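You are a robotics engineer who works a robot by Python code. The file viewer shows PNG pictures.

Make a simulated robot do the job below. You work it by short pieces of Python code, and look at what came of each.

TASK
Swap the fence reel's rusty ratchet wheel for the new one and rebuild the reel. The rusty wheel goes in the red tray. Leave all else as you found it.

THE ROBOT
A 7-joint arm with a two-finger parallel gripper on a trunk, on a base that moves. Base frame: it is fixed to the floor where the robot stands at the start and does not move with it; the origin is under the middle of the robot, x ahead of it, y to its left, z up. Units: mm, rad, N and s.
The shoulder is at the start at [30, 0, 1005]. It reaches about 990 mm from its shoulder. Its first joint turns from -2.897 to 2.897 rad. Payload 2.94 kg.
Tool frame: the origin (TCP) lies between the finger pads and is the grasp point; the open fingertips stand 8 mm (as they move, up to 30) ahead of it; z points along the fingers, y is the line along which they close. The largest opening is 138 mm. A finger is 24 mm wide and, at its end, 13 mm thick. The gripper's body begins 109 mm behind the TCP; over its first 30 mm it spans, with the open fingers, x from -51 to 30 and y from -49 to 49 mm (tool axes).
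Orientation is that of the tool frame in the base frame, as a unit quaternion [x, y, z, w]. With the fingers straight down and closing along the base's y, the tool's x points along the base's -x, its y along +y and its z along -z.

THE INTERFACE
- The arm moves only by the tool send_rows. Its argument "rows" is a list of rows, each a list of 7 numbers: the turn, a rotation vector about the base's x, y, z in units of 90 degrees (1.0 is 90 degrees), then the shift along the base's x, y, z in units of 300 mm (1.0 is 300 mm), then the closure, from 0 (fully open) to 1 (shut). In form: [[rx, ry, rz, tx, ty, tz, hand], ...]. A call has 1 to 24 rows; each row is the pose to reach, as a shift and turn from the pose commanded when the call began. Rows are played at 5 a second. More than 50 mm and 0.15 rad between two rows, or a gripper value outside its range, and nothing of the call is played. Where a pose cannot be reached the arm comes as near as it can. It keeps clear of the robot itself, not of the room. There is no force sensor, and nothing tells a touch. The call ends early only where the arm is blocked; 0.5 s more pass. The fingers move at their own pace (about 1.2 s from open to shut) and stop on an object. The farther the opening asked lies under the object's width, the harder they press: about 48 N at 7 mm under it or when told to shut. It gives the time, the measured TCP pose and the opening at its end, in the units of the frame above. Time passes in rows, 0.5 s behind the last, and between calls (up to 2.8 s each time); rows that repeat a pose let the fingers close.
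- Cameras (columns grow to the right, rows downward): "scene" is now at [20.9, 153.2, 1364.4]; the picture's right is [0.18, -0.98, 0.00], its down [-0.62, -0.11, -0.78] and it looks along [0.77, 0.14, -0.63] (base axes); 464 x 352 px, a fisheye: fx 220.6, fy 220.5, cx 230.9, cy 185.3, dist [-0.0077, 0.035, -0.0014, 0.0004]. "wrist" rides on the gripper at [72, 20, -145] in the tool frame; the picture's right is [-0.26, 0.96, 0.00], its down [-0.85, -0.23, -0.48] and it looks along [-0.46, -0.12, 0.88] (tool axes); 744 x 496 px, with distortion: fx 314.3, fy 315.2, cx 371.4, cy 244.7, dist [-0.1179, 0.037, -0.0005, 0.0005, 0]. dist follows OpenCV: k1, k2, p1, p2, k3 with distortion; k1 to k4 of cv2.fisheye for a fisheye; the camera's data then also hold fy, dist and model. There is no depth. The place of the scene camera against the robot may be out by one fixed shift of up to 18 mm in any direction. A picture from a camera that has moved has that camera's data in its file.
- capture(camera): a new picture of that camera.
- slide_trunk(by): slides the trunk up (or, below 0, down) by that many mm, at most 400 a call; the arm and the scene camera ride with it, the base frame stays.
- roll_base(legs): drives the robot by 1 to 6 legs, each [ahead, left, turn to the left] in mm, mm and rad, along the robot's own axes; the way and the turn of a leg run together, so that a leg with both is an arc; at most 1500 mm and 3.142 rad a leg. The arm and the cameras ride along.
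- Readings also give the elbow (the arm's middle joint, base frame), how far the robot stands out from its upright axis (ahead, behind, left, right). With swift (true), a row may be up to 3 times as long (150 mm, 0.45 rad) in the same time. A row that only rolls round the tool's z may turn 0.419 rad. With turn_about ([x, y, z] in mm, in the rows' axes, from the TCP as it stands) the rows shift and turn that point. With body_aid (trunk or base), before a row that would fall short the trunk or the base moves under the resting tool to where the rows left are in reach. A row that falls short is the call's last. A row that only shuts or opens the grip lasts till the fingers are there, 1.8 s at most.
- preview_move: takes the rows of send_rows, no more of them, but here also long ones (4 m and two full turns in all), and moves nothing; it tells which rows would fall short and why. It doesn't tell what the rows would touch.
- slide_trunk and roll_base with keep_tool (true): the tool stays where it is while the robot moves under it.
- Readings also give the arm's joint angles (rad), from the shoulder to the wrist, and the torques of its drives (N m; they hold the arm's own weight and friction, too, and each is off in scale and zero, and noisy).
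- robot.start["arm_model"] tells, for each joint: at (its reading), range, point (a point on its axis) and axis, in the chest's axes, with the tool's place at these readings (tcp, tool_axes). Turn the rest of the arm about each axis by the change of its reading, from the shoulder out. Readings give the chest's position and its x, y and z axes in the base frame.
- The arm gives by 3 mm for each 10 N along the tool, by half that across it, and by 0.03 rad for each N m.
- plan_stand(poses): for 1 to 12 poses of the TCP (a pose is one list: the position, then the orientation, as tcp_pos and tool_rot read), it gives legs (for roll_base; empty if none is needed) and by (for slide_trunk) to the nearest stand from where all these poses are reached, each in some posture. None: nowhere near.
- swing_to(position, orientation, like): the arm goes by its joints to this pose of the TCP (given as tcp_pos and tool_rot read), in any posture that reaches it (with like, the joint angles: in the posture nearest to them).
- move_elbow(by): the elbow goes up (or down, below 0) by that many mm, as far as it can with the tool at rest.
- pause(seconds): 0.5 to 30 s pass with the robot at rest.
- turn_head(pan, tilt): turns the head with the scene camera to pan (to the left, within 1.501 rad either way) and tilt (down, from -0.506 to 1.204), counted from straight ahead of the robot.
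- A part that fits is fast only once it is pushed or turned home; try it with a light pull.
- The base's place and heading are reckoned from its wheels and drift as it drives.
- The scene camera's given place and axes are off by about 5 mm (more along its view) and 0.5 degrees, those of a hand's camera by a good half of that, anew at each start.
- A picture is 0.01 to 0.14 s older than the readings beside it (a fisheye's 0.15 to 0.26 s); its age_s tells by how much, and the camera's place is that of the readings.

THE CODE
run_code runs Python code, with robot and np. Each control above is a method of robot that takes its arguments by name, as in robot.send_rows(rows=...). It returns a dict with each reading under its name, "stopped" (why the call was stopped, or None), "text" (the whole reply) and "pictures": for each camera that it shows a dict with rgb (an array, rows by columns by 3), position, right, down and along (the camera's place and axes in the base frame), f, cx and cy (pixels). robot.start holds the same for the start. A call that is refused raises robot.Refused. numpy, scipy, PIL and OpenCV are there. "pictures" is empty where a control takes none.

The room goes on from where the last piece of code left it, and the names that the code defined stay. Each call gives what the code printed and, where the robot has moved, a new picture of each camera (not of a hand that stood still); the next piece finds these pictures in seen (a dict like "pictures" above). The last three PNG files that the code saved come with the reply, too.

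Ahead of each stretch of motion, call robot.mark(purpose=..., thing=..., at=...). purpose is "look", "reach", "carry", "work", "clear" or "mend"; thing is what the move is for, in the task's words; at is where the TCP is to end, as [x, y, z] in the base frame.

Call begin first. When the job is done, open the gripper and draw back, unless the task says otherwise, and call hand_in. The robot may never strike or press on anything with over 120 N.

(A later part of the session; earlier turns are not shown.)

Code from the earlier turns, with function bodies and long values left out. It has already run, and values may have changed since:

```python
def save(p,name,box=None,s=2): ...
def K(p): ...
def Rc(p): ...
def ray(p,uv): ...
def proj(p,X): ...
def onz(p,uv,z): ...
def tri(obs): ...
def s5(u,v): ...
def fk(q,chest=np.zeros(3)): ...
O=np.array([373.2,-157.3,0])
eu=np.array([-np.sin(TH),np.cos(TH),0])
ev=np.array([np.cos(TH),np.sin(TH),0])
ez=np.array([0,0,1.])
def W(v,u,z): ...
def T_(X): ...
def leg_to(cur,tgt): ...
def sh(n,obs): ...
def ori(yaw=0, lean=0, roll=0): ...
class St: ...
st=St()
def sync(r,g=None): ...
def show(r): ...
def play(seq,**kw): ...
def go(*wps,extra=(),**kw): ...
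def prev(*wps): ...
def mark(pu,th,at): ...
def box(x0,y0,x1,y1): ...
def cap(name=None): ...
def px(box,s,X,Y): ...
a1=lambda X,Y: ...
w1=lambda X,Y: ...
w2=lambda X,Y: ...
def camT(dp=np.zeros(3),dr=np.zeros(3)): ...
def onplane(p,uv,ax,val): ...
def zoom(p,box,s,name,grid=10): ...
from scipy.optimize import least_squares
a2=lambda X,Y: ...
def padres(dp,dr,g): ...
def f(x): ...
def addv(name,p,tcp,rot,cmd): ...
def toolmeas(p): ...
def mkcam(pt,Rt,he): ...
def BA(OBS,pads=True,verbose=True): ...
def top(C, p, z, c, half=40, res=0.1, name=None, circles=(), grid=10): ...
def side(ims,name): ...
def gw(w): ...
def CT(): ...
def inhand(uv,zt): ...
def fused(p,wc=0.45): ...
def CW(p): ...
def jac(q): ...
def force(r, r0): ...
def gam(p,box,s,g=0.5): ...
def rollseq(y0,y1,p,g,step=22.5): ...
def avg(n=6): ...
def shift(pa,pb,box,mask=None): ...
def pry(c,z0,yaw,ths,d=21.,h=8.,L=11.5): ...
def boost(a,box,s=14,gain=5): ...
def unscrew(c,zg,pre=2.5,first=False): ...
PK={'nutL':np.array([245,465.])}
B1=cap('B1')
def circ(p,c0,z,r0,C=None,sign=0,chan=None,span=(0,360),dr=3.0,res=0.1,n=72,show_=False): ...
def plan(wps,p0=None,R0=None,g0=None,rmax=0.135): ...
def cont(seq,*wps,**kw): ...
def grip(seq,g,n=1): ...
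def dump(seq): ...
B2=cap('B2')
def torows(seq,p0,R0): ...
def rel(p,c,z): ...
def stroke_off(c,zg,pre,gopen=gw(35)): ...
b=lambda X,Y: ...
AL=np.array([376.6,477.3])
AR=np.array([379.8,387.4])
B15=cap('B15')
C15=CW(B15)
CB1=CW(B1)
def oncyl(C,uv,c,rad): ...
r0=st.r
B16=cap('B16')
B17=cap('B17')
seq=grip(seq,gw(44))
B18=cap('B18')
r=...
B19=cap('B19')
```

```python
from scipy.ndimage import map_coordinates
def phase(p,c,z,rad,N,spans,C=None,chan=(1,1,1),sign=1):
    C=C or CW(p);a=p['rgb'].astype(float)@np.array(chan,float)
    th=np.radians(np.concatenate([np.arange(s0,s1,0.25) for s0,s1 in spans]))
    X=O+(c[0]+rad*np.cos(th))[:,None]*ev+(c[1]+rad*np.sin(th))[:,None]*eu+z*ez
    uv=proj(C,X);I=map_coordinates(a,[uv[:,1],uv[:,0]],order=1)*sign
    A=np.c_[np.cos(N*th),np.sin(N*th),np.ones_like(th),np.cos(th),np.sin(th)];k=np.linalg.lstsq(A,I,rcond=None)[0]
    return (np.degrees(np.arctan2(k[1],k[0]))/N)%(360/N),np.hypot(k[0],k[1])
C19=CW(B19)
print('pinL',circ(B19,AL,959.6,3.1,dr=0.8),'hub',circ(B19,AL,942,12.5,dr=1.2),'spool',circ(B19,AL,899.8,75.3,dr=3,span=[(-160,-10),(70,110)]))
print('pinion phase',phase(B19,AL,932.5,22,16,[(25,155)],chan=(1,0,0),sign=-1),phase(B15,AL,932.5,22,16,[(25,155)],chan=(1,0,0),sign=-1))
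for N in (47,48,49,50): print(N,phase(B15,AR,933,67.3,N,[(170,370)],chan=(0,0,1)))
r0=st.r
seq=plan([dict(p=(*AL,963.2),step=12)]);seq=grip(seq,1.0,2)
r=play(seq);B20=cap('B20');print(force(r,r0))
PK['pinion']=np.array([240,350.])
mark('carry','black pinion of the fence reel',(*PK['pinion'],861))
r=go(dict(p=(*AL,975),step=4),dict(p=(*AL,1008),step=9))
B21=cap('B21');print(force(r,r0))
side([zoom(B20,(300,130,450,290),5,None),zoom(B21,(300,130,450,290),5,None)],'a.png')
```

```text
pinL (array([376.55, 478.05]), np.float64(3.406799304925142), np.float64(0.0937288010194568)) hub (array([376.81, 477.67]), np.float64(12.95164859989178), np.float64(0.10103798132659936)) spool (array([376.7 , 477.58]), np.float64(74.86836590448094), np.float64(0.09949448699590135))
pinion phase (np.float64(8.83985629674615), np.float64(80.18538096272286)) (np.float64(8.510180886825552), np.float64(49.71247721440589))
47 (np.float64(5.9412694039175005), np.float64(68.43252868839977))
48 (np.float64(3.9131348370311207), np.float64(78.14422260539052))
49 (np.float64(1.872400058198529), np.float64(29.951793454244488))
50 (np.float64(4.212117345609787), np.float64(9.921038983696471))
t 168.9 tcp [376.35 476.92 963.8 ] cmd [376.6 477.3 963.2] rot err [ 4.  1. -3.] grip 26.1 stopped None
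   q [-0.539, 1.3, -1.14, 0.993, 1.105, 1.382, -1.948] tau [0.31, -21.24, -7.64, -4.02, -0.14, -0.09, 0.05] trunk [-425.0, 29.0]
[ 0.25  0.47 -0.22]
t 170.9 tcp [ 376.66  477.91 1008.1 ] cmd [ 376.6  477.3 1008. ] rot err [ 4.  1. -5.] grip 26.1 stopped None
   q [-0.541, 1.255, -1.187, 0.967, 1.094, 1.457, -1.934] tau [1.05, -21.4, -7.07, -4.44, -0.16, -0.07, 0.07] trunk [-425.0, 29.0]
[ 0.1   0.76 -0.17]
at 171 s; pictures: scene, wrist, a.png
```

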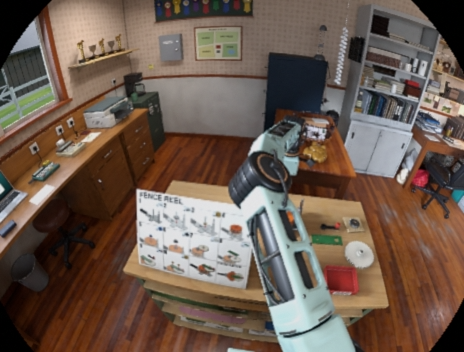

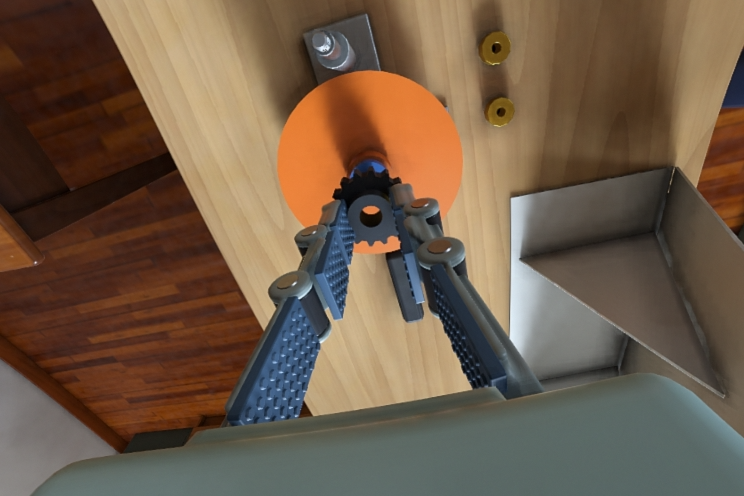

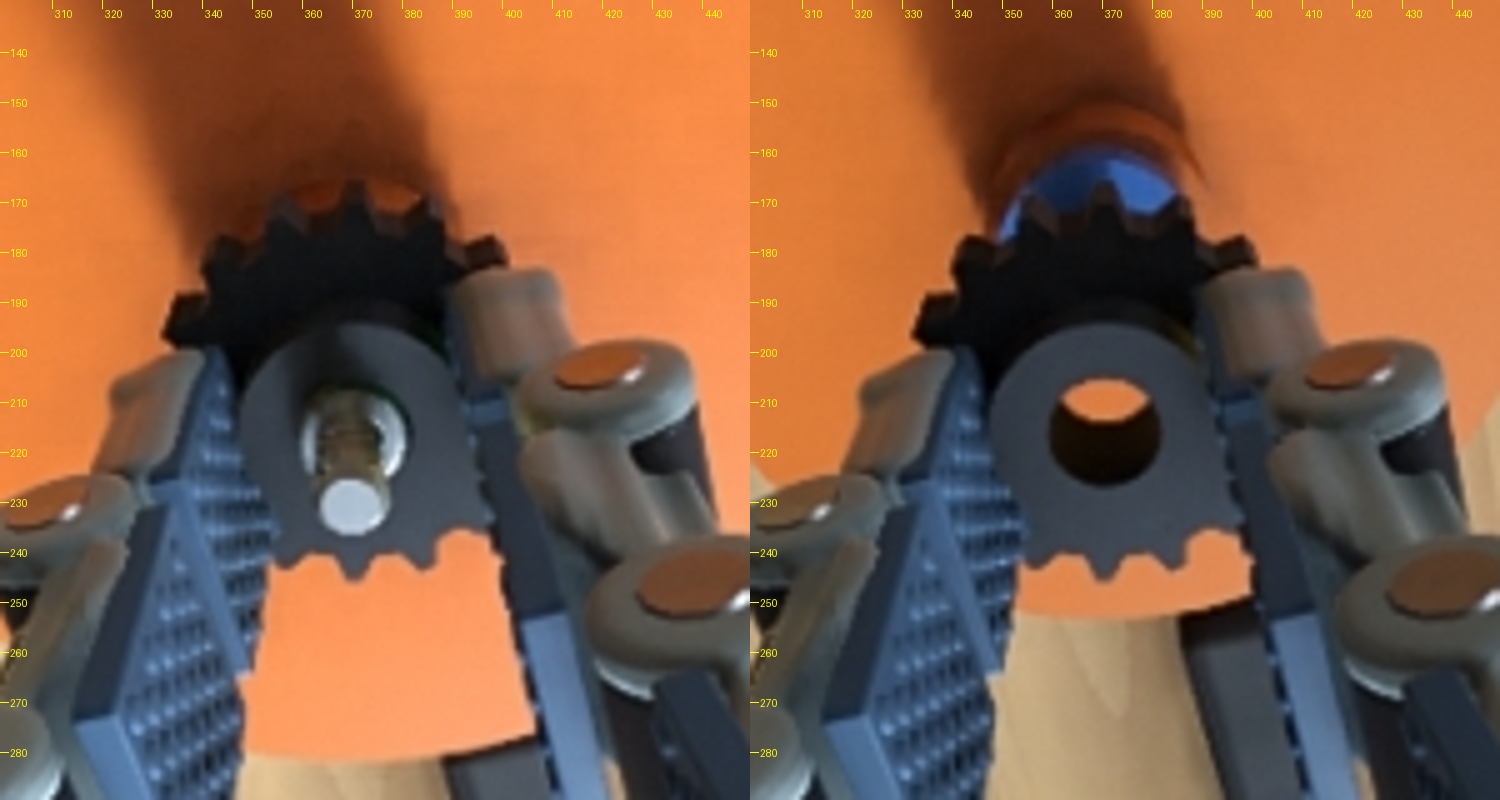

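```python
seq=plan([dict(p=(*AL,1012),step=12,rad=3),dict(p=(290,440,1010),step=40,rad=30),dict(p=(*PK['pinion'],975),step=40,rad=35),dict(p=(*PK['pinion'],878),step=35),dict(p=(*PK['pinion'],860.6),step=7)])
seq=grip(seq,1.0);seq=grip(seq,gw(39))
r=play(seq);B22=cap('B22');print(T_(toolmeas(B22)[0]))
mark('reach','blue spacer of the fence reel',(*AL,944))
r=go(dict(p=(*PK['pinion'],885),step=16),dict(p=(*PK['pinion'],975),step=44,rad=35),dict(p=(290,450,1008),step=44,rad=30),dict(p=(*AL,1008),step=40,rad=12),dict(p=(*AL,985),step=14))
B23=cap('B23');print(T_(toolmeas(B23)[0]))
side([zoom(B23,(310,130,440,260),7,None),zoom(B22,(300,130,450,290),5,None)],'a.png')
```

```text
t 174.0 tcp [240.04 350.74 862.7 ] cmd [240.  350.  860.6] rot err [-3. -3. -3.] grip 39.5 stopped None
   q [-0.585, 1.246, -1.049, 1.688, 1.264, 1.038, -2.532] tau [0.4, -17.72, -8.18, -2.96, -0.1, -0.19, 0.04] trunk [-425.0, 29.0]
[240.01 350.32 861.48]
t 176.7 tcp [376.39 478.67 985.4 ] cmd [376.6 477.3 985. ] rot err [-2. -4. -5.] grip 39.5 stopped None
   q [-0.546, 1.272, -1.159, 0.99, 1.091, 1.412, -1.941] tau [-0.08, -21.67, -7.16, -3.79, -0.03, -0.24, 0.03] trunk [-425.0, 29.0]
[376.49 478.09 985.54]
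at 177 s; pictures: scene, wrist, a.png
```

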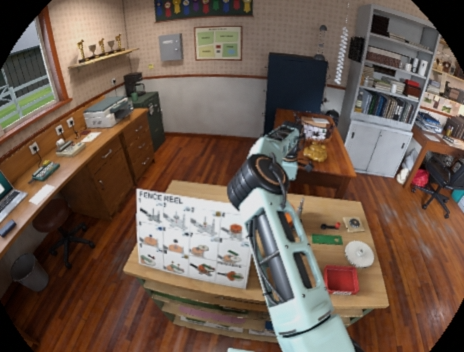

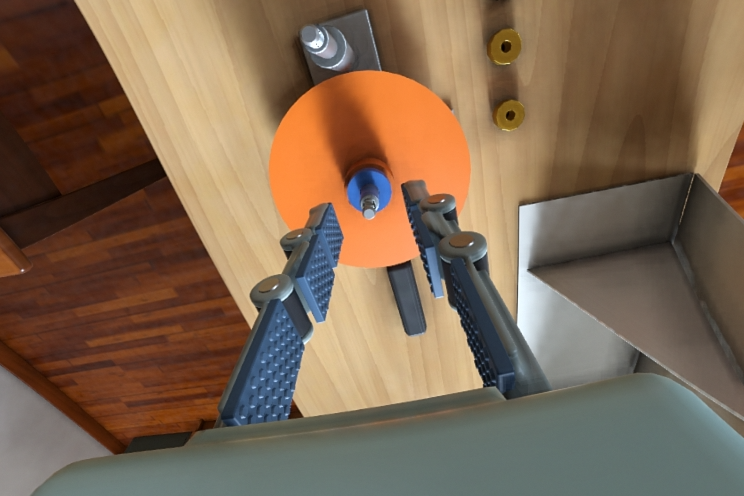

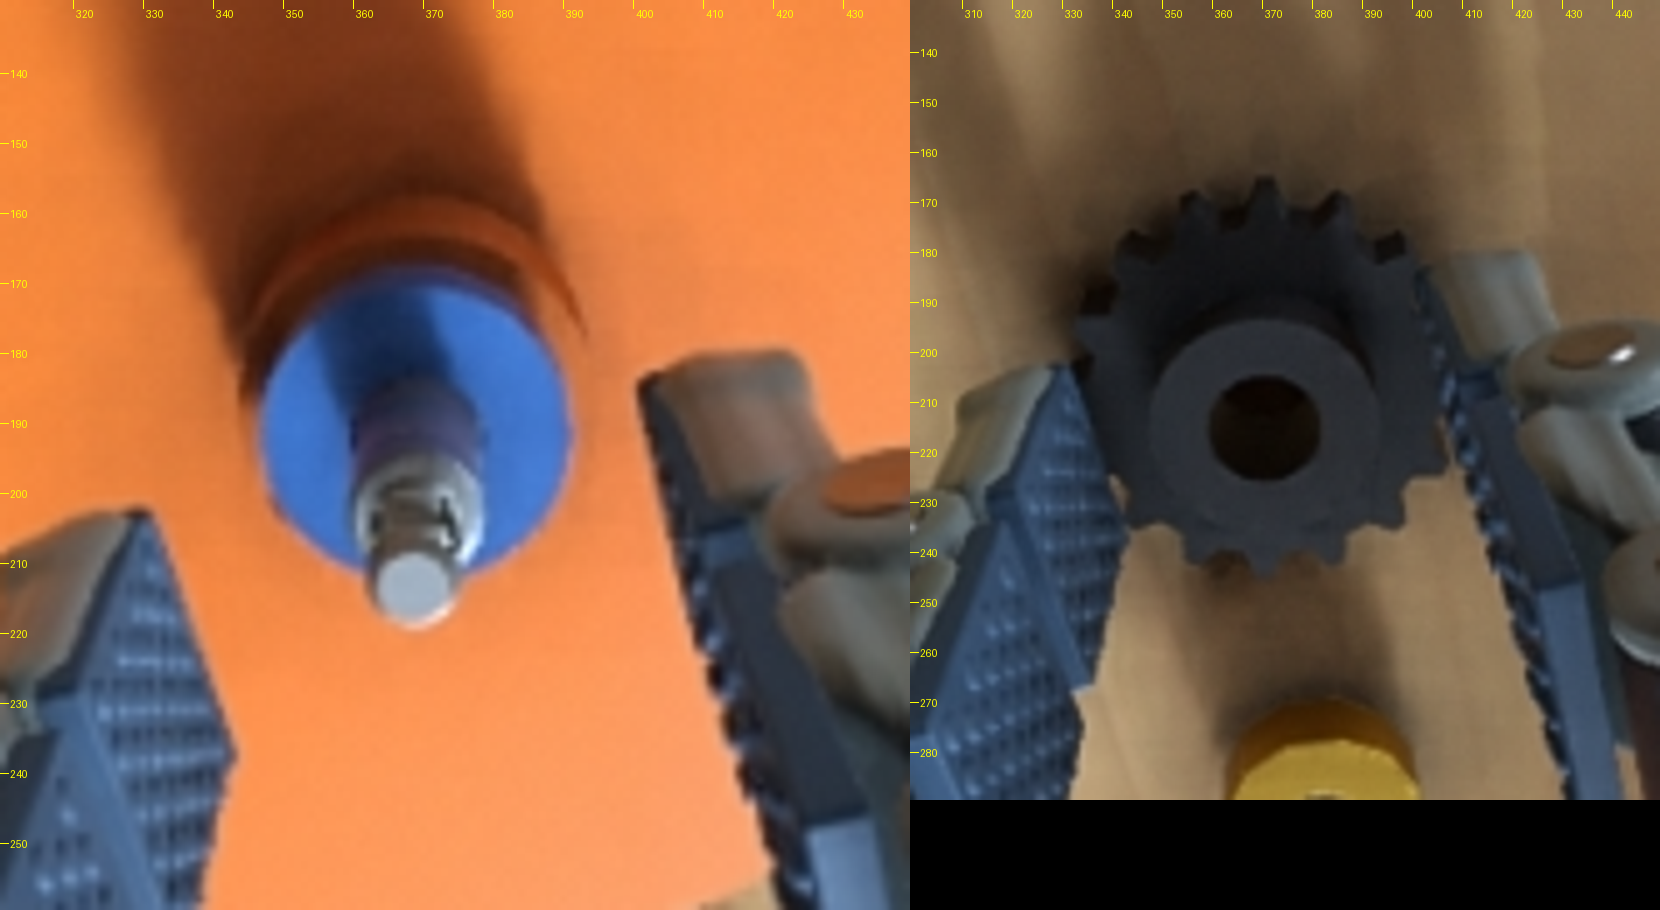

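```python
C23=CW(B23)
print('pinL',circ(B23,AL,959.6,3.1,dr=0.6,chan=[1,1,1]),'spool',circ(B23,AL,899.8,75,dr=3,span=[(-160,-10),(70,110)]))
for z in (921,923,925): print(z,circ(B23,AL,z,15.3,dr=1.5,chan=[-1,0,1],span=[(-60,60),(120,240)]))
for n,uv,rad in [('blue top near',(369,170),15.3),('blue bottom near',(369,167),15.3),('hub top near',(369,163),18),('hub bottom',(369,157),18)]:
    print(n,oncyl(C23,uv,AL,rad))
print([oncyl(CB1,uv,AL,18) for uv in [(42,165),(38,135),(30,190)]])
```

```text
pinL (array([377.38, 477.83]), np.float64(3.1848313881202746), np.float64(0.07237184477363456)) spool (array([377.74, 477.44]), np.float64(74.7653072251326), np.float64(0.09269792406503541))
921 (array([377.93, 478.  ]), np.float64(15.208353433040017), np.float64(0.09881493068022174))
923 (array([377.75, 477.34]), np.float64(15.0582437345067), np.float64(0.10557087441545665))
925 (array([377.59, 476.67]), np.float64(14.906751599308867), np.float64(0.08587170031303248))
blue top near [374.12 462.2  925.12]
blue bottom near [374.16 462.2  917.6 ]
hub top near [373.54 459.56 917.68]
hub bottom [373.65 459.54 900.27]
[array([358.61, 476.67, 898.49]), array([361.17, 468.03, 897.28]), array([363.65, 489.95, 896.27])]
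at 177 s; pictures: none, as the robot has not moved
```

```python
r0=st.r
AL=np.array([376.8,477.4])
seq=plan([dict(p=(*AL,944.8),step=12)]);seq=grip(seq,1.0,2)
r=play(seq);B24=cap('B24');print(force(r,r0))
PK['blue']=np.array([238,285.])
mark('carry','blue spacer of the fence reel',(*PK['blue'],851))
r=go(dict(p=(*AL,955),step=5),dict(p=(*AL,998),step=10))
B25=cap('B25');print(force(r,r0))
side([zoom(B24,(300,130,450,290),5,None),zoom(B25,(300,130,450,290),5,None)],'a.png')
```

```text
t 178.9 tcp [376.06 478.29 945.4 ] cmd [376.8 477.4 944.8] rot err [-2. -1. -0.] grip 30.0 stopped None
   q [-0.539, 1.318, -1.115, 0.998, 1.101, 1.346, -1.946] tau [0.5, -21.78, -6.94, -4.25, -0.09, -0.13, -0.03] trunk [-425.0, 29.0]
[ 0.18  0.27 -0.28]
t 180.8 tcp [376.46 477.87 999.  ] cmd [376.8 477.4 998. ] rot err [-2. -1. -0.] grip 30.0 stopped None
   q [-0.538, 1.25, -1.15, 0.974, 1.065, 1.426, -1.93] tau [1.09, -21.13, -7.18, -4.63, -0.16, -0.05, 0.07] trunk [-425.0, 29.0]
[0.22 0.81 0.27]
at 181 s; pictures: scene, wrist, a.png
```

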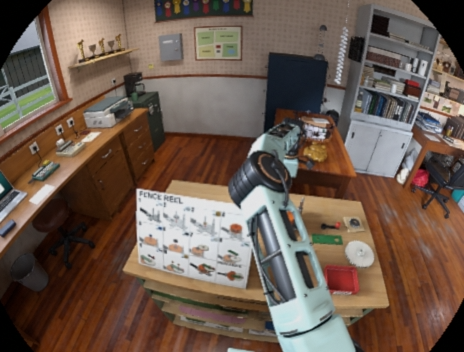

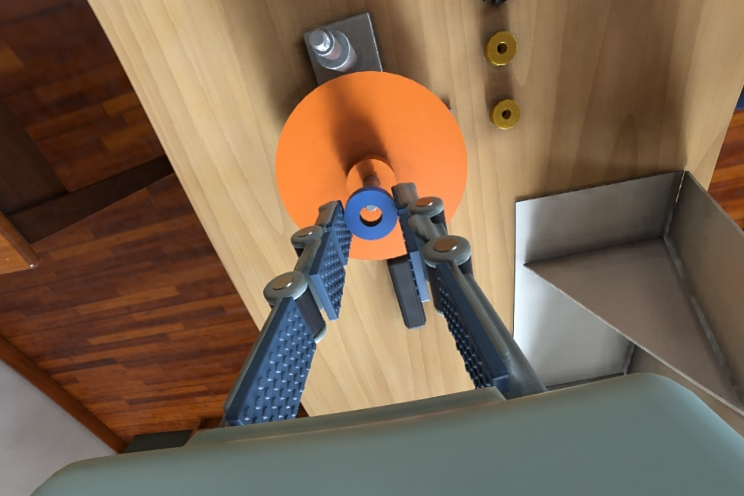

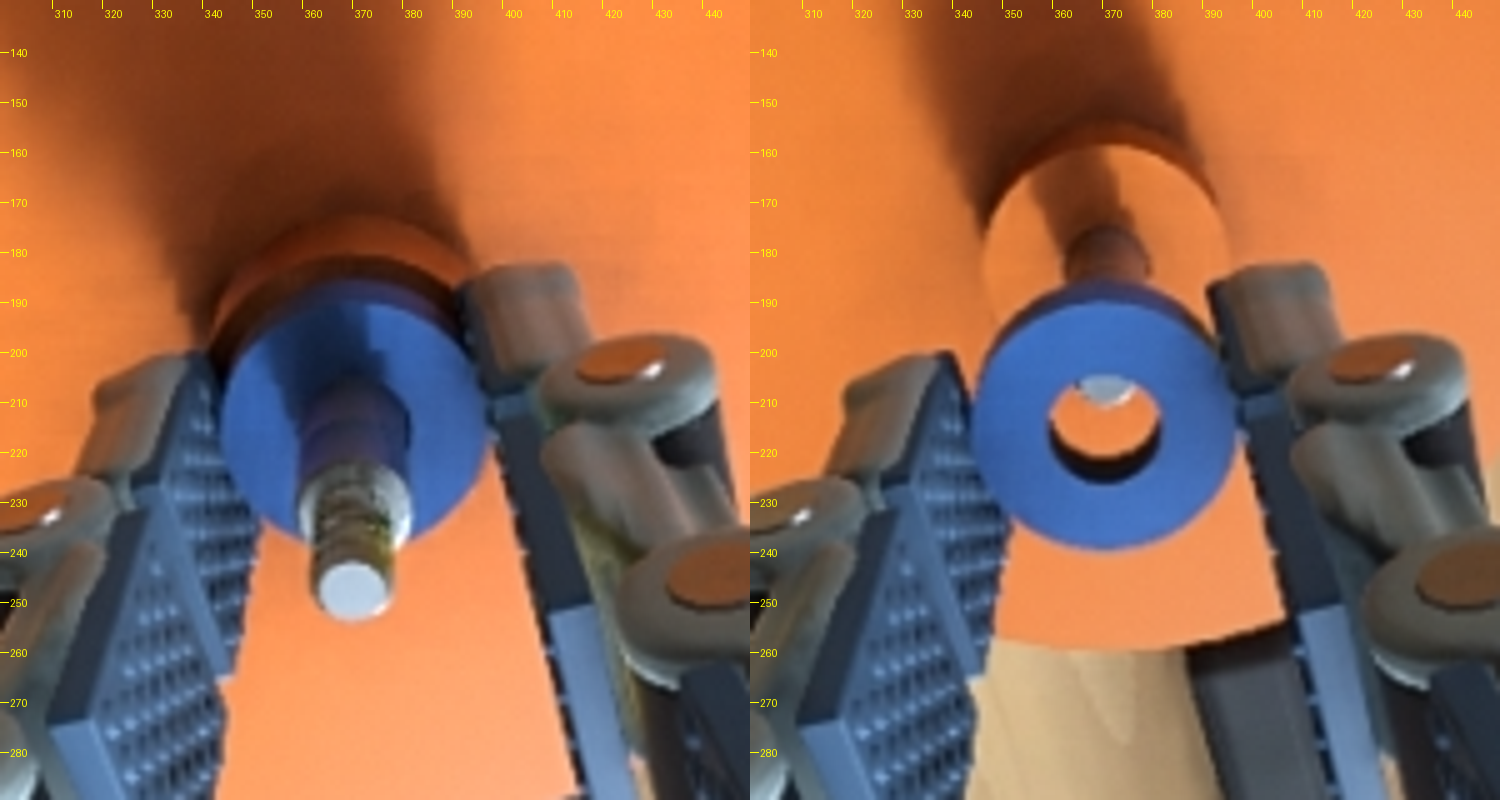

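```python
print('spool hub',circ(B25,AL,915,18,dr=1.5,span=[(190,350)]))
seq=plan([dict(p=(*AL,1004),step=12,rad=3),dict(p=(290,440,1002),step=40,rad=30),dict(p=(*PK['blue'],965),step=42,rad=40),dict(p=(*PK['blue'],868),step=35),dict(p=(*PK['blue'],850.6),step=7)])
seq=grip(seq,1.0);seq=grip(seq,gw(42))
r=play(seq);B26=cap('B26');print(T_(toolmeas(B26)[0]))
mark('reach','orange spool of the fence reel',(*AL,930))
r=go(dict(p=(*PK['blue'],875),step=16),dict(p=(*PK['blue'],965),step=44,rad=40),dict(p=(290,450,1008),step=44,rad=30),dict(p=(*AL,1008),step=40,rad=10,g=gw(50)),dict(p=(*AL,975),step=16),dict(p=(*AL,930),step=14))
B27=cap('B27');print(T_(toolmeas(B27)[0]));r0=st.r
side([zoom(B27,(300,130,450,290),5,None),zoom(B26,(300,130,450,290),5,None)],'a.png')
print('spool',circ(B27,AL,899.8,75,dr=3,span=[(-160,-10),(70,110)]),T_(fused(B27)[0]))
```

```text
spool hub (array([376.73, 477.15]), np.float64(17.807222656678782), np.float64(0.08231883739895274))
t 184.1 tcp [237.63 284.41 851.3 ] cmd [238.  285.  850.6] rot err [ 0.  0. -0.] grip 42.8 stopped None
   q [-0.438, 1.281, -1.037, 1.641, 1.276, 1.038, -2.642] tau [0.5, -17.58, -8.36, -2.75, -0.11, -0.1, 0.07] trunk [-425.0, 29.0]
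[237.32 284.78 850.35]
t 187.8 tcp [376.88 478.77 931.7 ] cmd [376.8 477.4 930. ] rot err [ 1. -2. -3.] grip 50.8 stopped None
   q [-0.545, 1.353, -1.136, 1.002, 1.145, 1.339, -1.958] tau [0.34, -21.08, -7.0, -3.91, -0.1, -0.3, 0.06] trunk [-425.0, 29.0]
[376.79 478.14 931.05]
spool (array([377.18, 477.48]), np.float64(74.93434143538757), np.float64(0.09286273839074255)) [376.79 477.8  930.58]
at 188 s; pictures: scene, wrist, a.png
```

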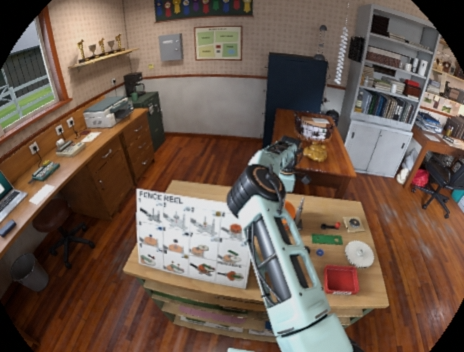

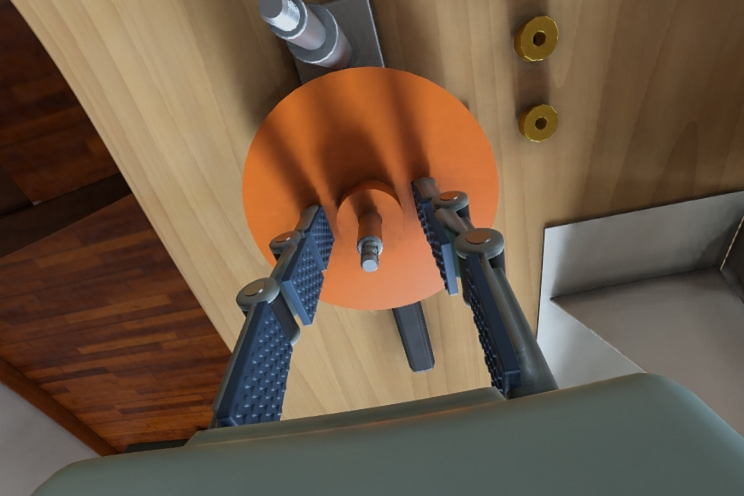

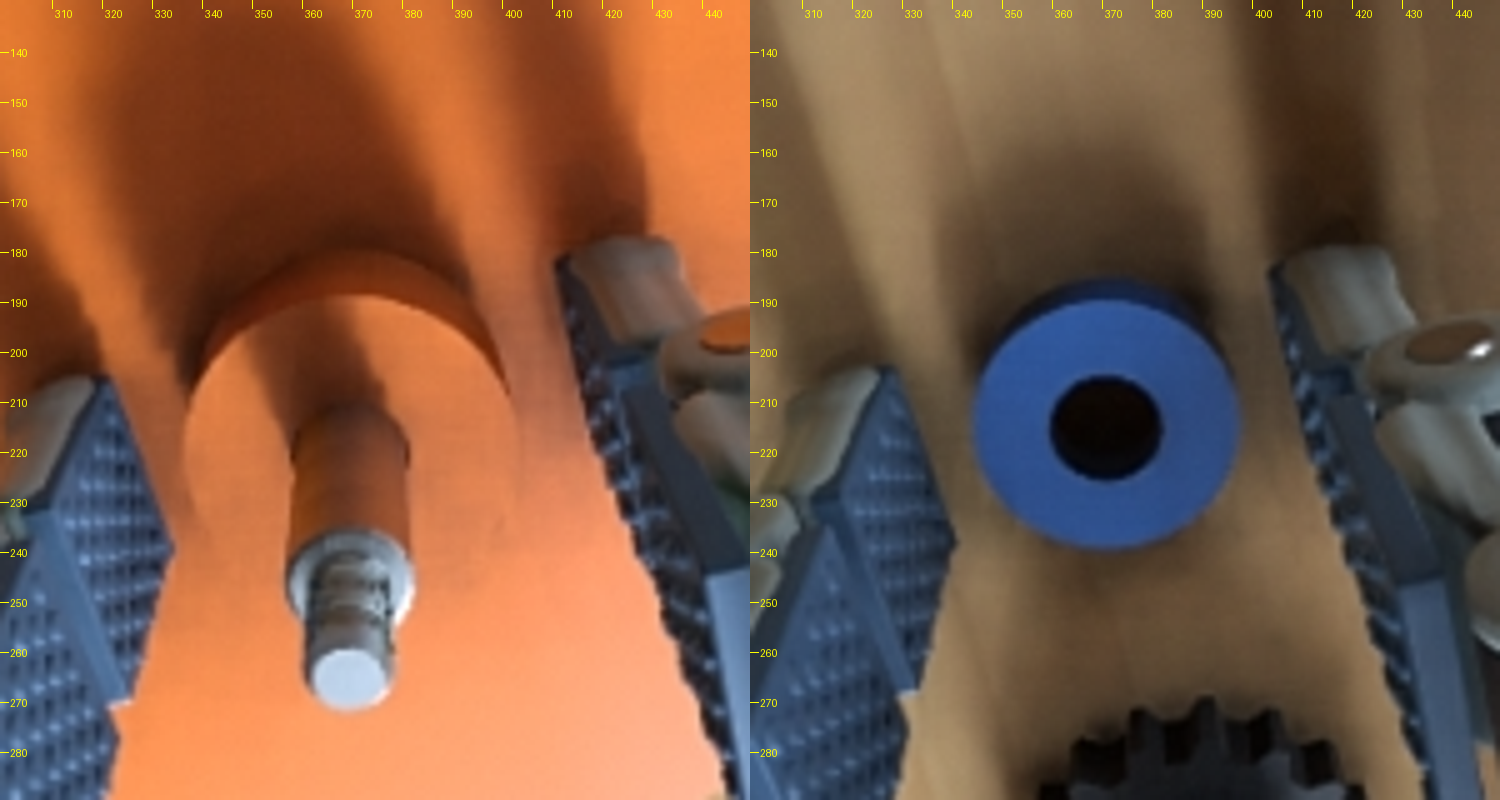

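```python
PK['spool']=np.array([115,435.])
seq=grip([],1.0,2)
r=play(seq);B28=cap('B28')
mark('carry','orange spool of the fence reel',(*PK['spool'],901))
r=go(dict(p=(*AL,950),step=5));F=force(r,r0);print(F)
if F[2]>-8:
    r=go(dict(p=(*AL,1049),step=12));print(force(r,r0))
B29=cap('B29');print(T_(toolmeas(B29)[0]))
side([zoom(B28,(220,0,520,350),3,None),zoom(B29,(220,0,520,350),3,None)],'a.png')
```

```text
t 188.7 tcp [376.88 478.77 931.6 ] cmd [376.8 477.4 930. ] rot err [-0. -3. -3.] grip 35.8 stopped None
   q [-0.545, 1.353, -1.134, 1.002, 1.143, 1.337, -1.958] tau [0.47, -21.01, -7.12, -3.54, -0.1, -0.04, 0.06] trunk [-425.0, 29.0]
t 190.2 tcp [377.44 478.07 949.4 ] cmd [376.8 477.4 950. ] rot err [ 1. -2. -3.] grip 35.8 stopped None
   q [-0.545, 1.323, -1.14, 1.0, 1.122, 1.361, -1.951] tau [0.79, -24.49, -7.77, -4.88, -0.17, -0.07, 0.1] trunk [-425.0, 29.0]
[ 0.74  0.07 -5.64]
t 192.6 tcp [ 376.69  478.22 1050.4 ] cmd [ 376.8  477.4 1049. ] rot err [ 1. -2. -3.] grip 35.8 stopped None
   q [-0.525, 1.197, -1.189, 0.92, 1.047, 1.515, -1.908] tau [1.28, -23.49, -7.22, -5.83, -0.09, -0.14, 0.06] trunk [-425.0, 29.0]
[-0.02  0.15 -4.05]
[ 376.81  478.02 1049.41]
at 193 s; pictures: scene, wrist, a.png
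```

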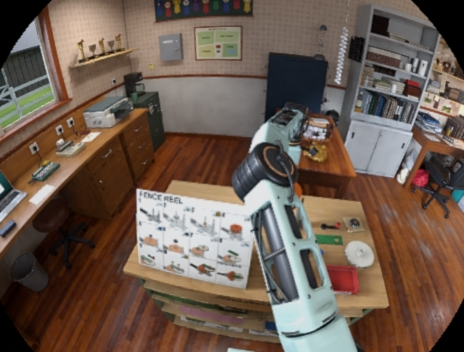

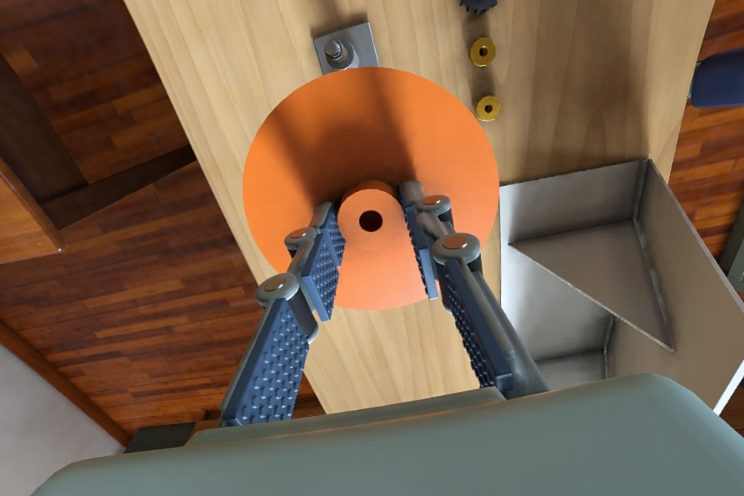

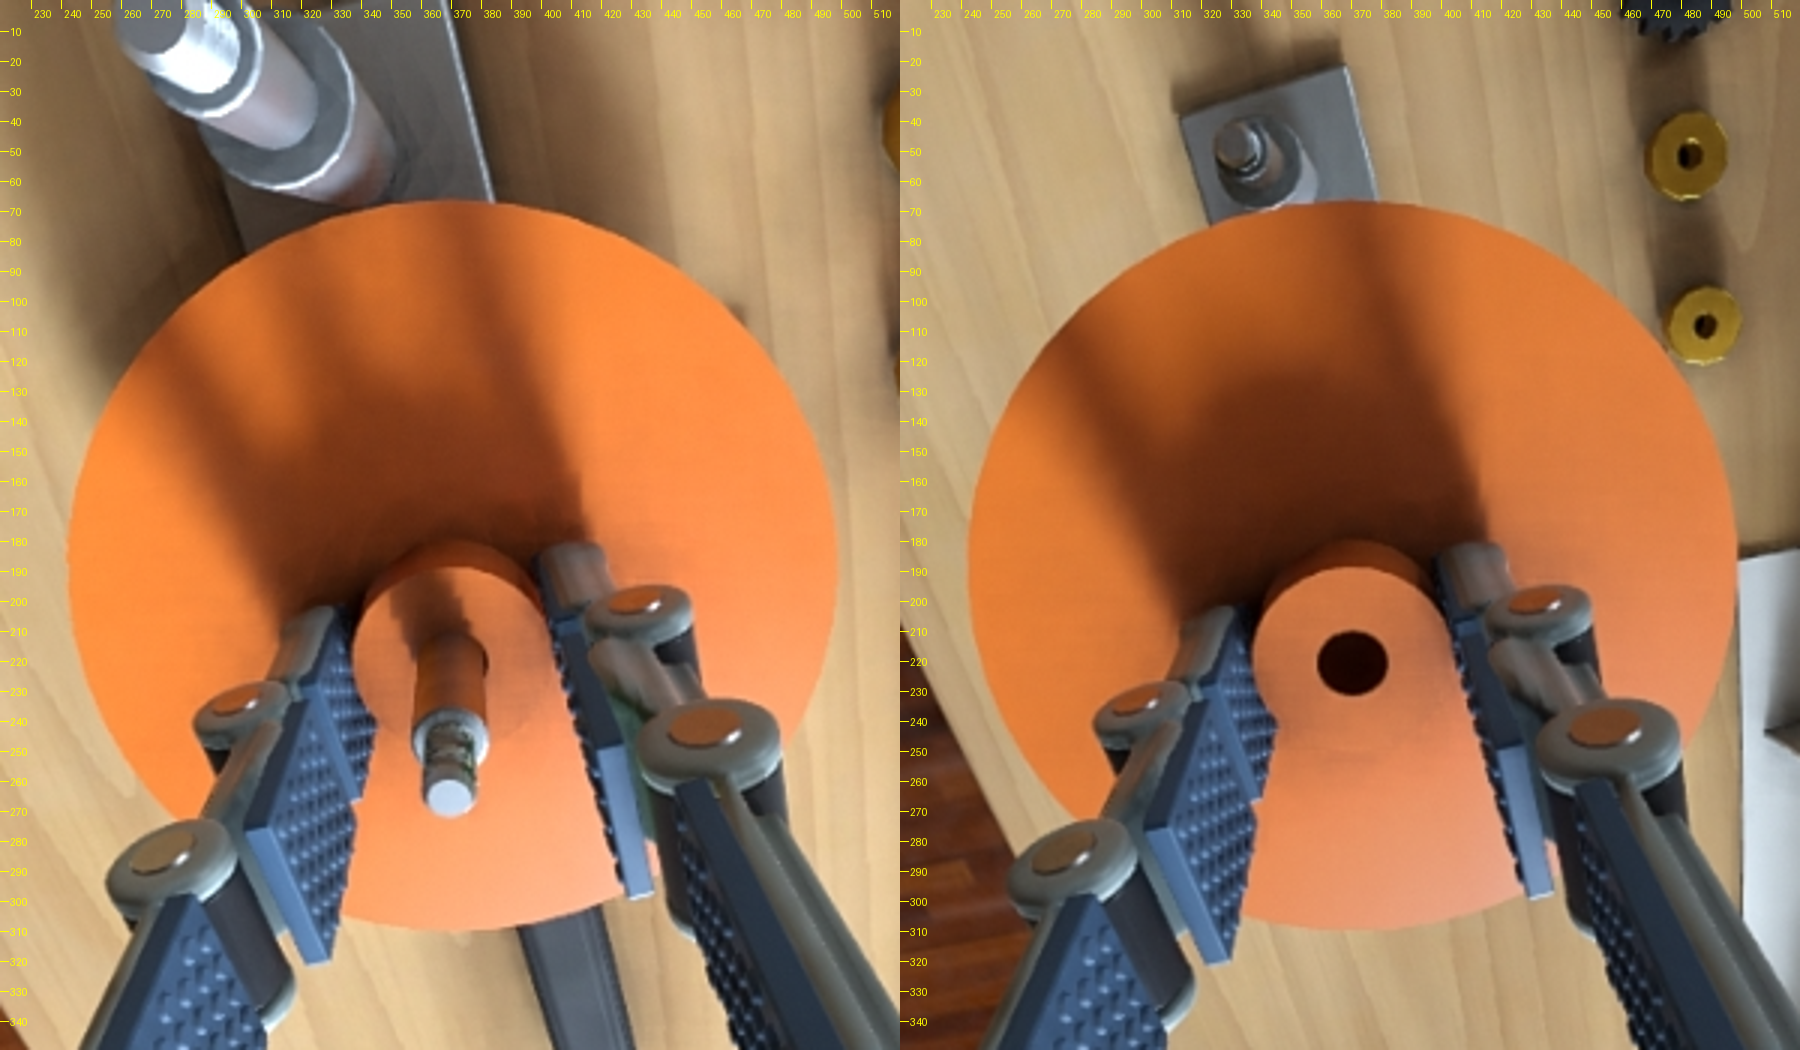

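```python
wp=[dict(p=(*AL,1064),step=14,rad=6),dict(p=(270,455,1058),step=38,rad=30),dict(p=(*PK['spool'],1005),step=40,rad=45),dict(p=(*PK['spool'],925),step=30),dict(p=(*PK['spool'],900.6),step=7)]
prev(*wp)
r=go(*wp);B30=cap('B30');print(T_(toolmeas(B30)[0]))
print(shift(B29,B30,(352,180,390,236)))
```

```text
rows 15
every row is in reach
t 195.9 tcp [115.51 436.3  901.5 ] cmd [115.  435.  900.6] rot err [ 1. -2. -3.] grip 35.8 stopped None
   q [-0.963, 1.028, -1.11, 2.168, 1.304, 0.922, -2.583] tau [0.08, -13.86, -8.04, -3.31, -0.12, -0.21, -0.01] trunk [-425.0, 29.0]
[115.39 435.83 901.06]
[ 0.15 -0.06]
at 196 s; pictures: scene, wrist
```

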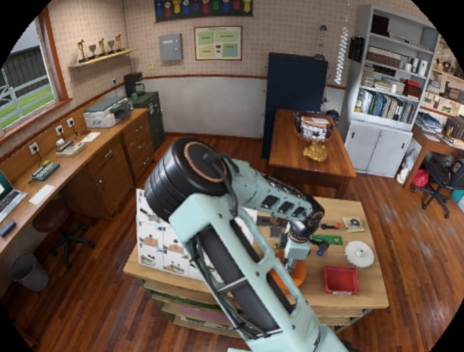

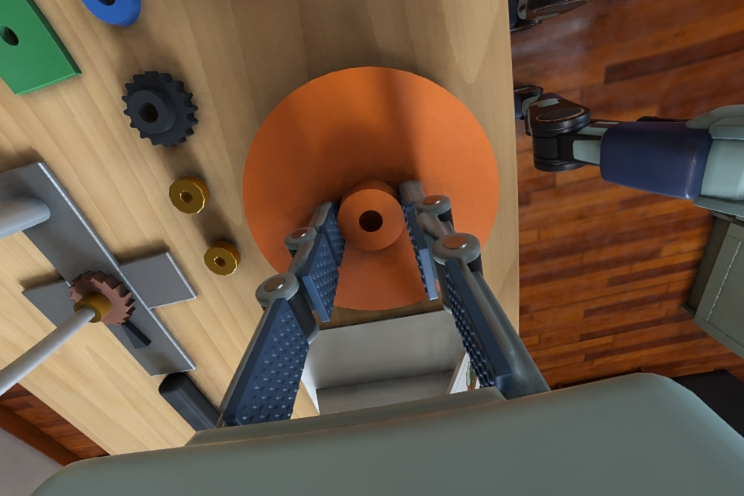

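```python
zoom(B30,(30,245,190,385),8,'a.png')
C30=CW(B30)
for n,uv,rad in [('bush top',(100,313),12),('bush bottom',(111,305),12)]: print(n,oncyl(C30,uv,AL,rad))
side([top(C30,B30,z,(377,490),(45,55),0.2,circles=[(*AL,12),(*AL,28)]) for z in (827,837,850)],'b.png')
zoom(B2,(580,115,700,220),9,'c.png')
```

```text
bush top [365.19 480.45 849.69]
bush bottom [365.76 482.1  836.85]
at 196 s; pictures: a.png, b.png, c.png
```

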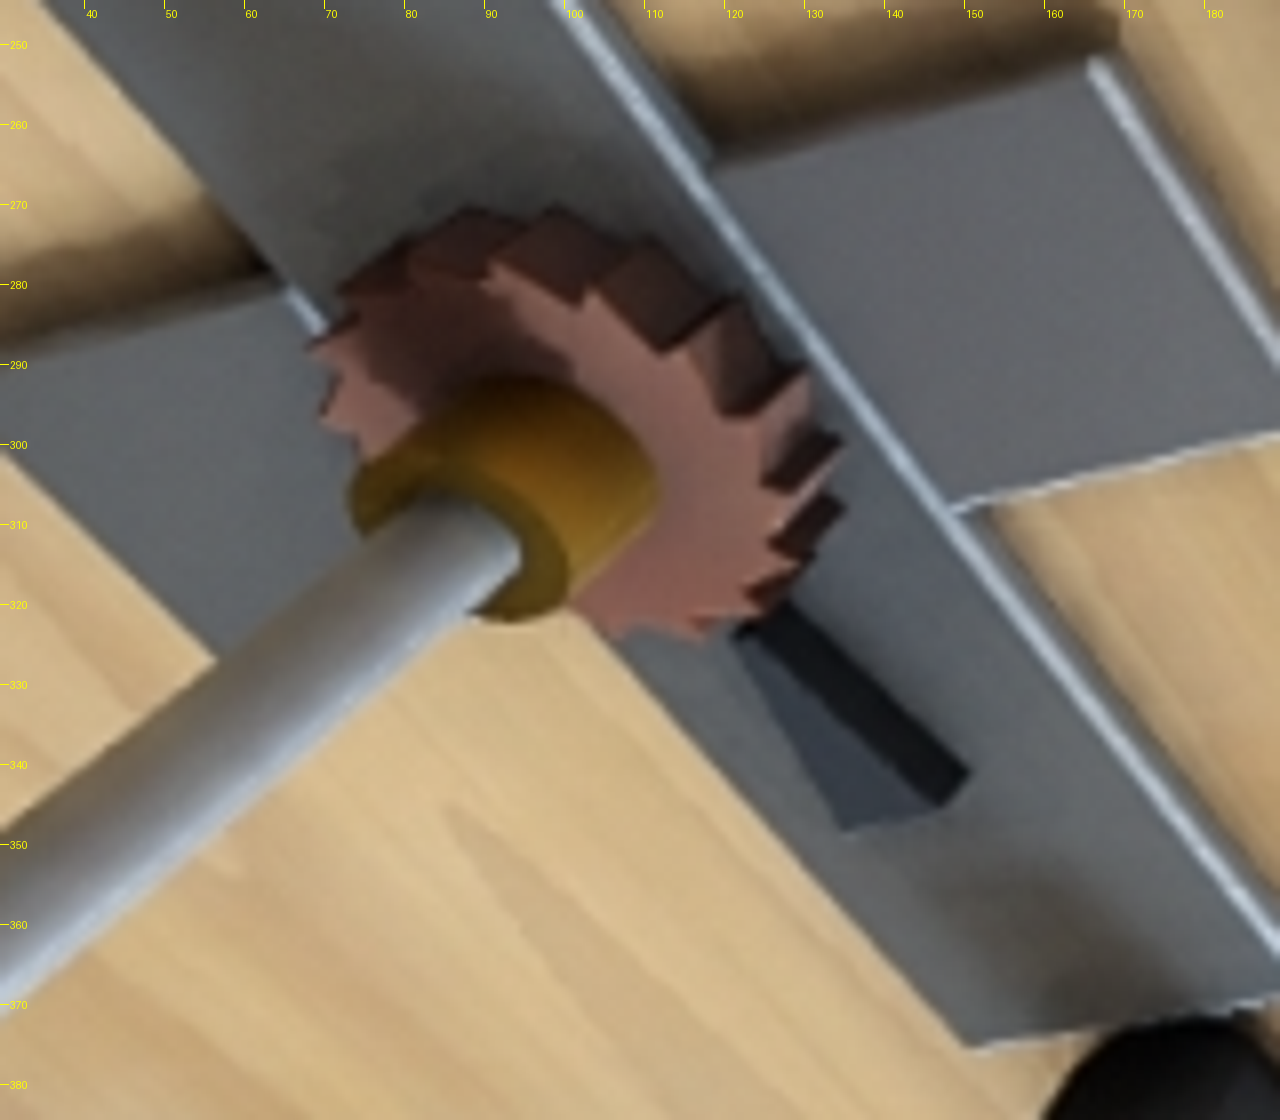

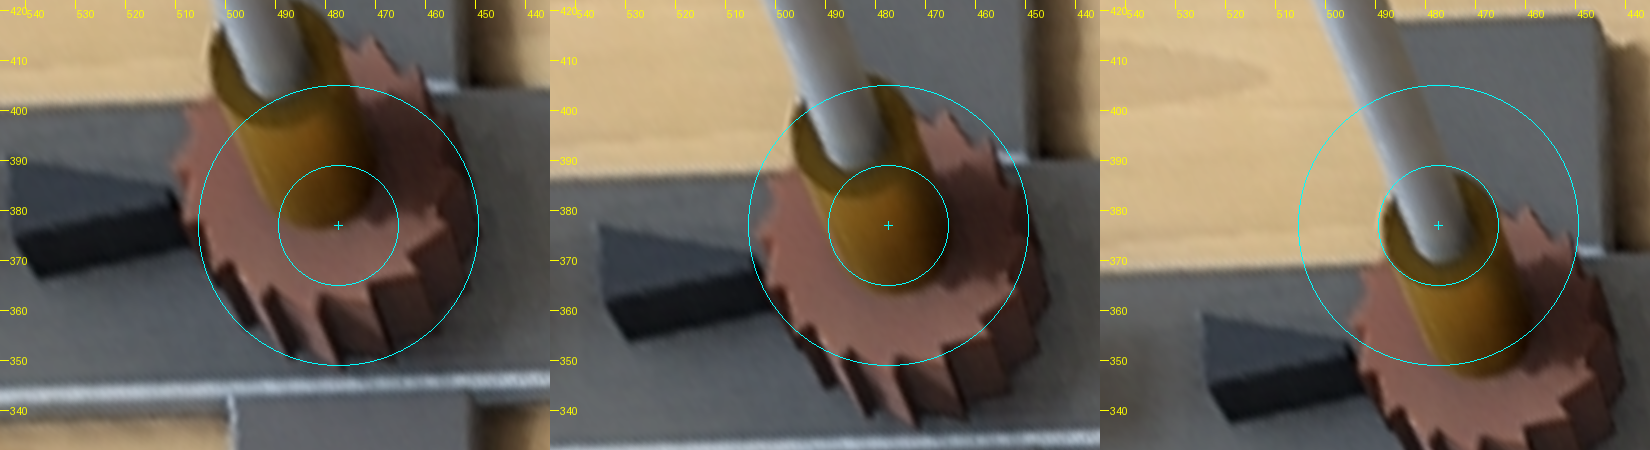

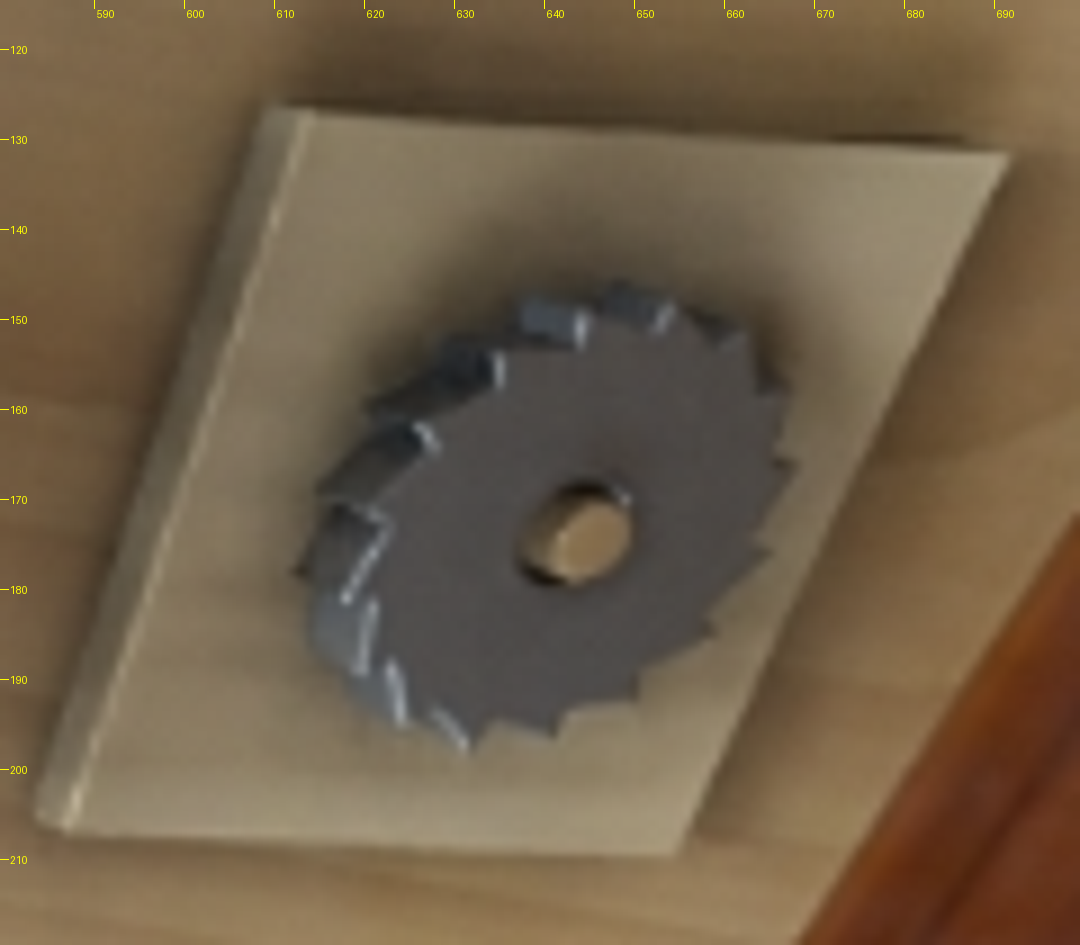

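```python
r=play(grip([],gw(50)));B31=cap('B31');print(shift(B30,B31,(352,180,390,236)))
R0_=ori(2)
mark('reach','brass bush of the fence reel',(*AL,867))
wp=[dict(p=(*PK['spool'],925),step=14),dict(p=(*PK['spool'],1000),R=ori(80),step=44,rad=50),dict(p=(*AL,1012),R=ori(18),g=gw(38),step=44,rad=14),dict(p=(*AL,960),R=R0_,step=30),dict(p=(*AL,910),step=25)]
prev(*wp)
r=go(*wp);B32=cap('B32');print(T_(toolmeas(B32)[0]))
zoom(B32,(280,100,480,300),6,'a.png')
```

```text
t 196.7 tcp [115.63 436.22 901.7 ] cmd [115.  435.  900.6] rot err [ 1. -2. -3.] grip 50.5 stopped None
   q [-0.963, 1.028, -1.108, 2.168, 1.302, 0.922, -2.583] tau [0.33, -12.69, -6.83, -2.53, -0.13, -0.13, 0.07] trunk [-425.0, 29.0]
[ 0.09 -0.44]
rows 17
every row is in reach
t 200.6 tcp [376.06 478.29 911.2 ] cmd [376.8 477.4 910. ] rot err [-2.  0.  4.] grip 39.2 stopped None
   q [-0.569, 1.449, -1.265, 0.997, 1.297, 1.384, -0.417] tau [0.25, -21.3, -7.75, -2.65, -0.03, -0.29, -0.03] trunk [-425.0, 29.0]
[376.26 477.65 911.  ]
at 201 s; pictures: scene, wrist, a.png
```

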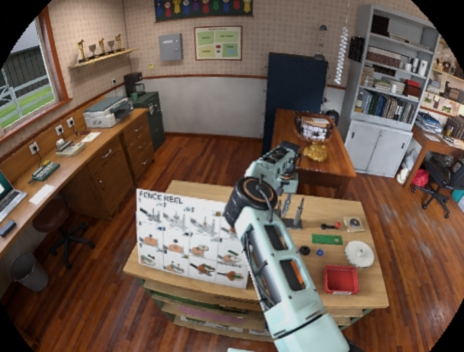

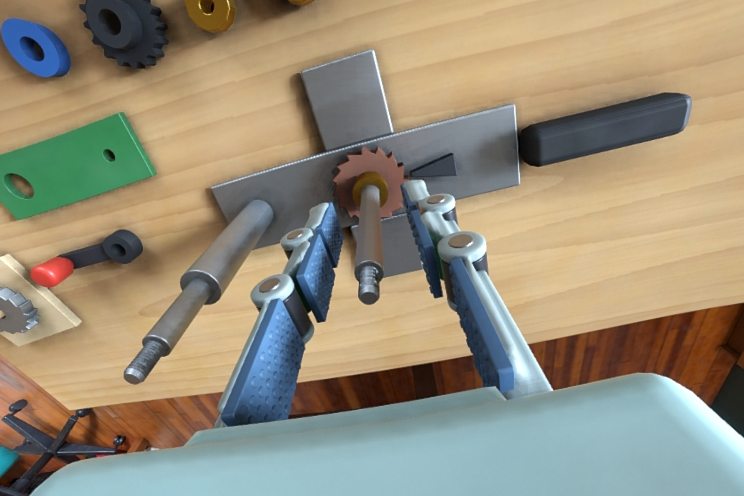

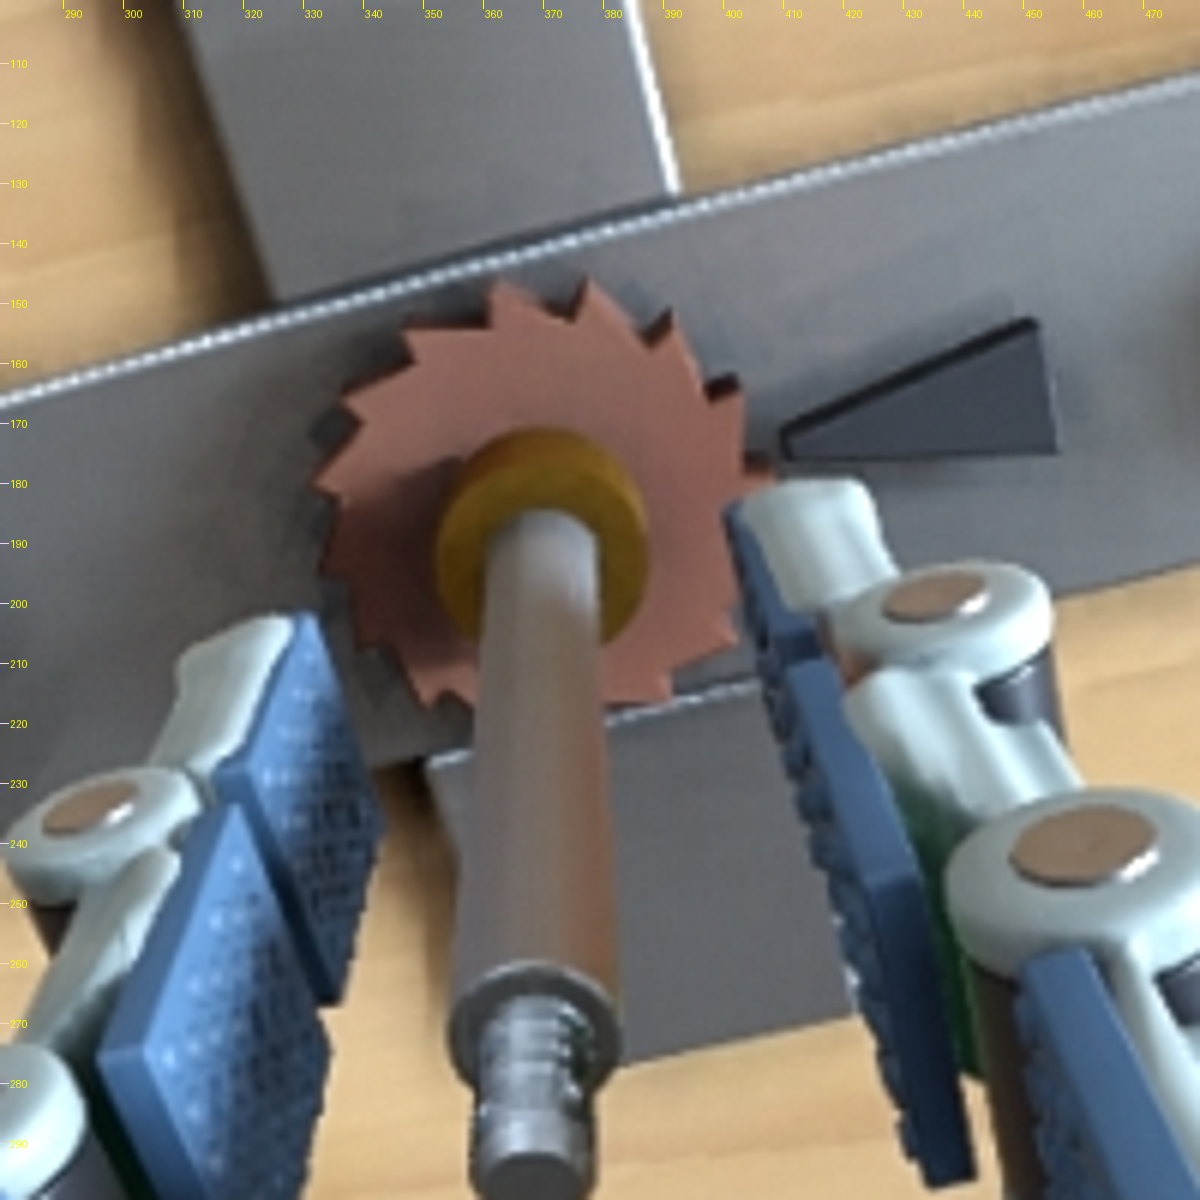

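```python
C32=CW(B32)
for z in (849,851): print('bush',z,circ(B32,AL,z,11.7,dr=1.2,chan=[1,1,-3],span=[(30,130),(230,330)]))
b=lambda X,Y: px((280,100),6,X,Y)
tips=T_(onz(C32,[b(500,283),b(590,283),b(674,323),b(746,390),b(778,475),b(738,640),b(670,700),b(425,705),b(357,645),b(321,567),b(315,487),b(342,402),b(402,330)],837))[:,:2]
s=least_squares(lambda x:np.linalg.norm(tips-x[:2],axis=1)-x[2],[*AL,26]);print('wheel',s.x,np.round(np.degrees(np.arctan2(*(tips-s.x[:2]).T[::-1]))%22.5,1))
print('pawl',T_(onz(C32,[b(785,440),b(788,458),b(1040,325),b(1060,453)],834)))
top(C32,B32,827,(377,490),(100,150),0.2,'a.png',circles=[(*AL,26),(*AR,10)])
top(C32,B32,837,(377,490),(35,55),0.08,'b.png',circles=[(*AL,26)])
```

```text
bush 849 (array([376.97, 476.69]), np.float64(12.112527529328332), np.float64(0.13520295174335661))
bush 851 (array([376.3 , 476.84]), np.float64(11.989096333033867), np.float64(0.13134676336150086))
wheel [376.14 477.43  27.56] [20.1 22.   0.2 21.3 21.2 21.7 20.6 22.1 21.2 21.5  0.8  0.8  0.5]
pawl [[373.75 506.61 834.  ]
 [375.95 506.59 834.  ]
 [366.75 537.58 834.  ]
 [382.28 538.19 834.  ]]
at 201 s; pictures: a.png, b.png
```

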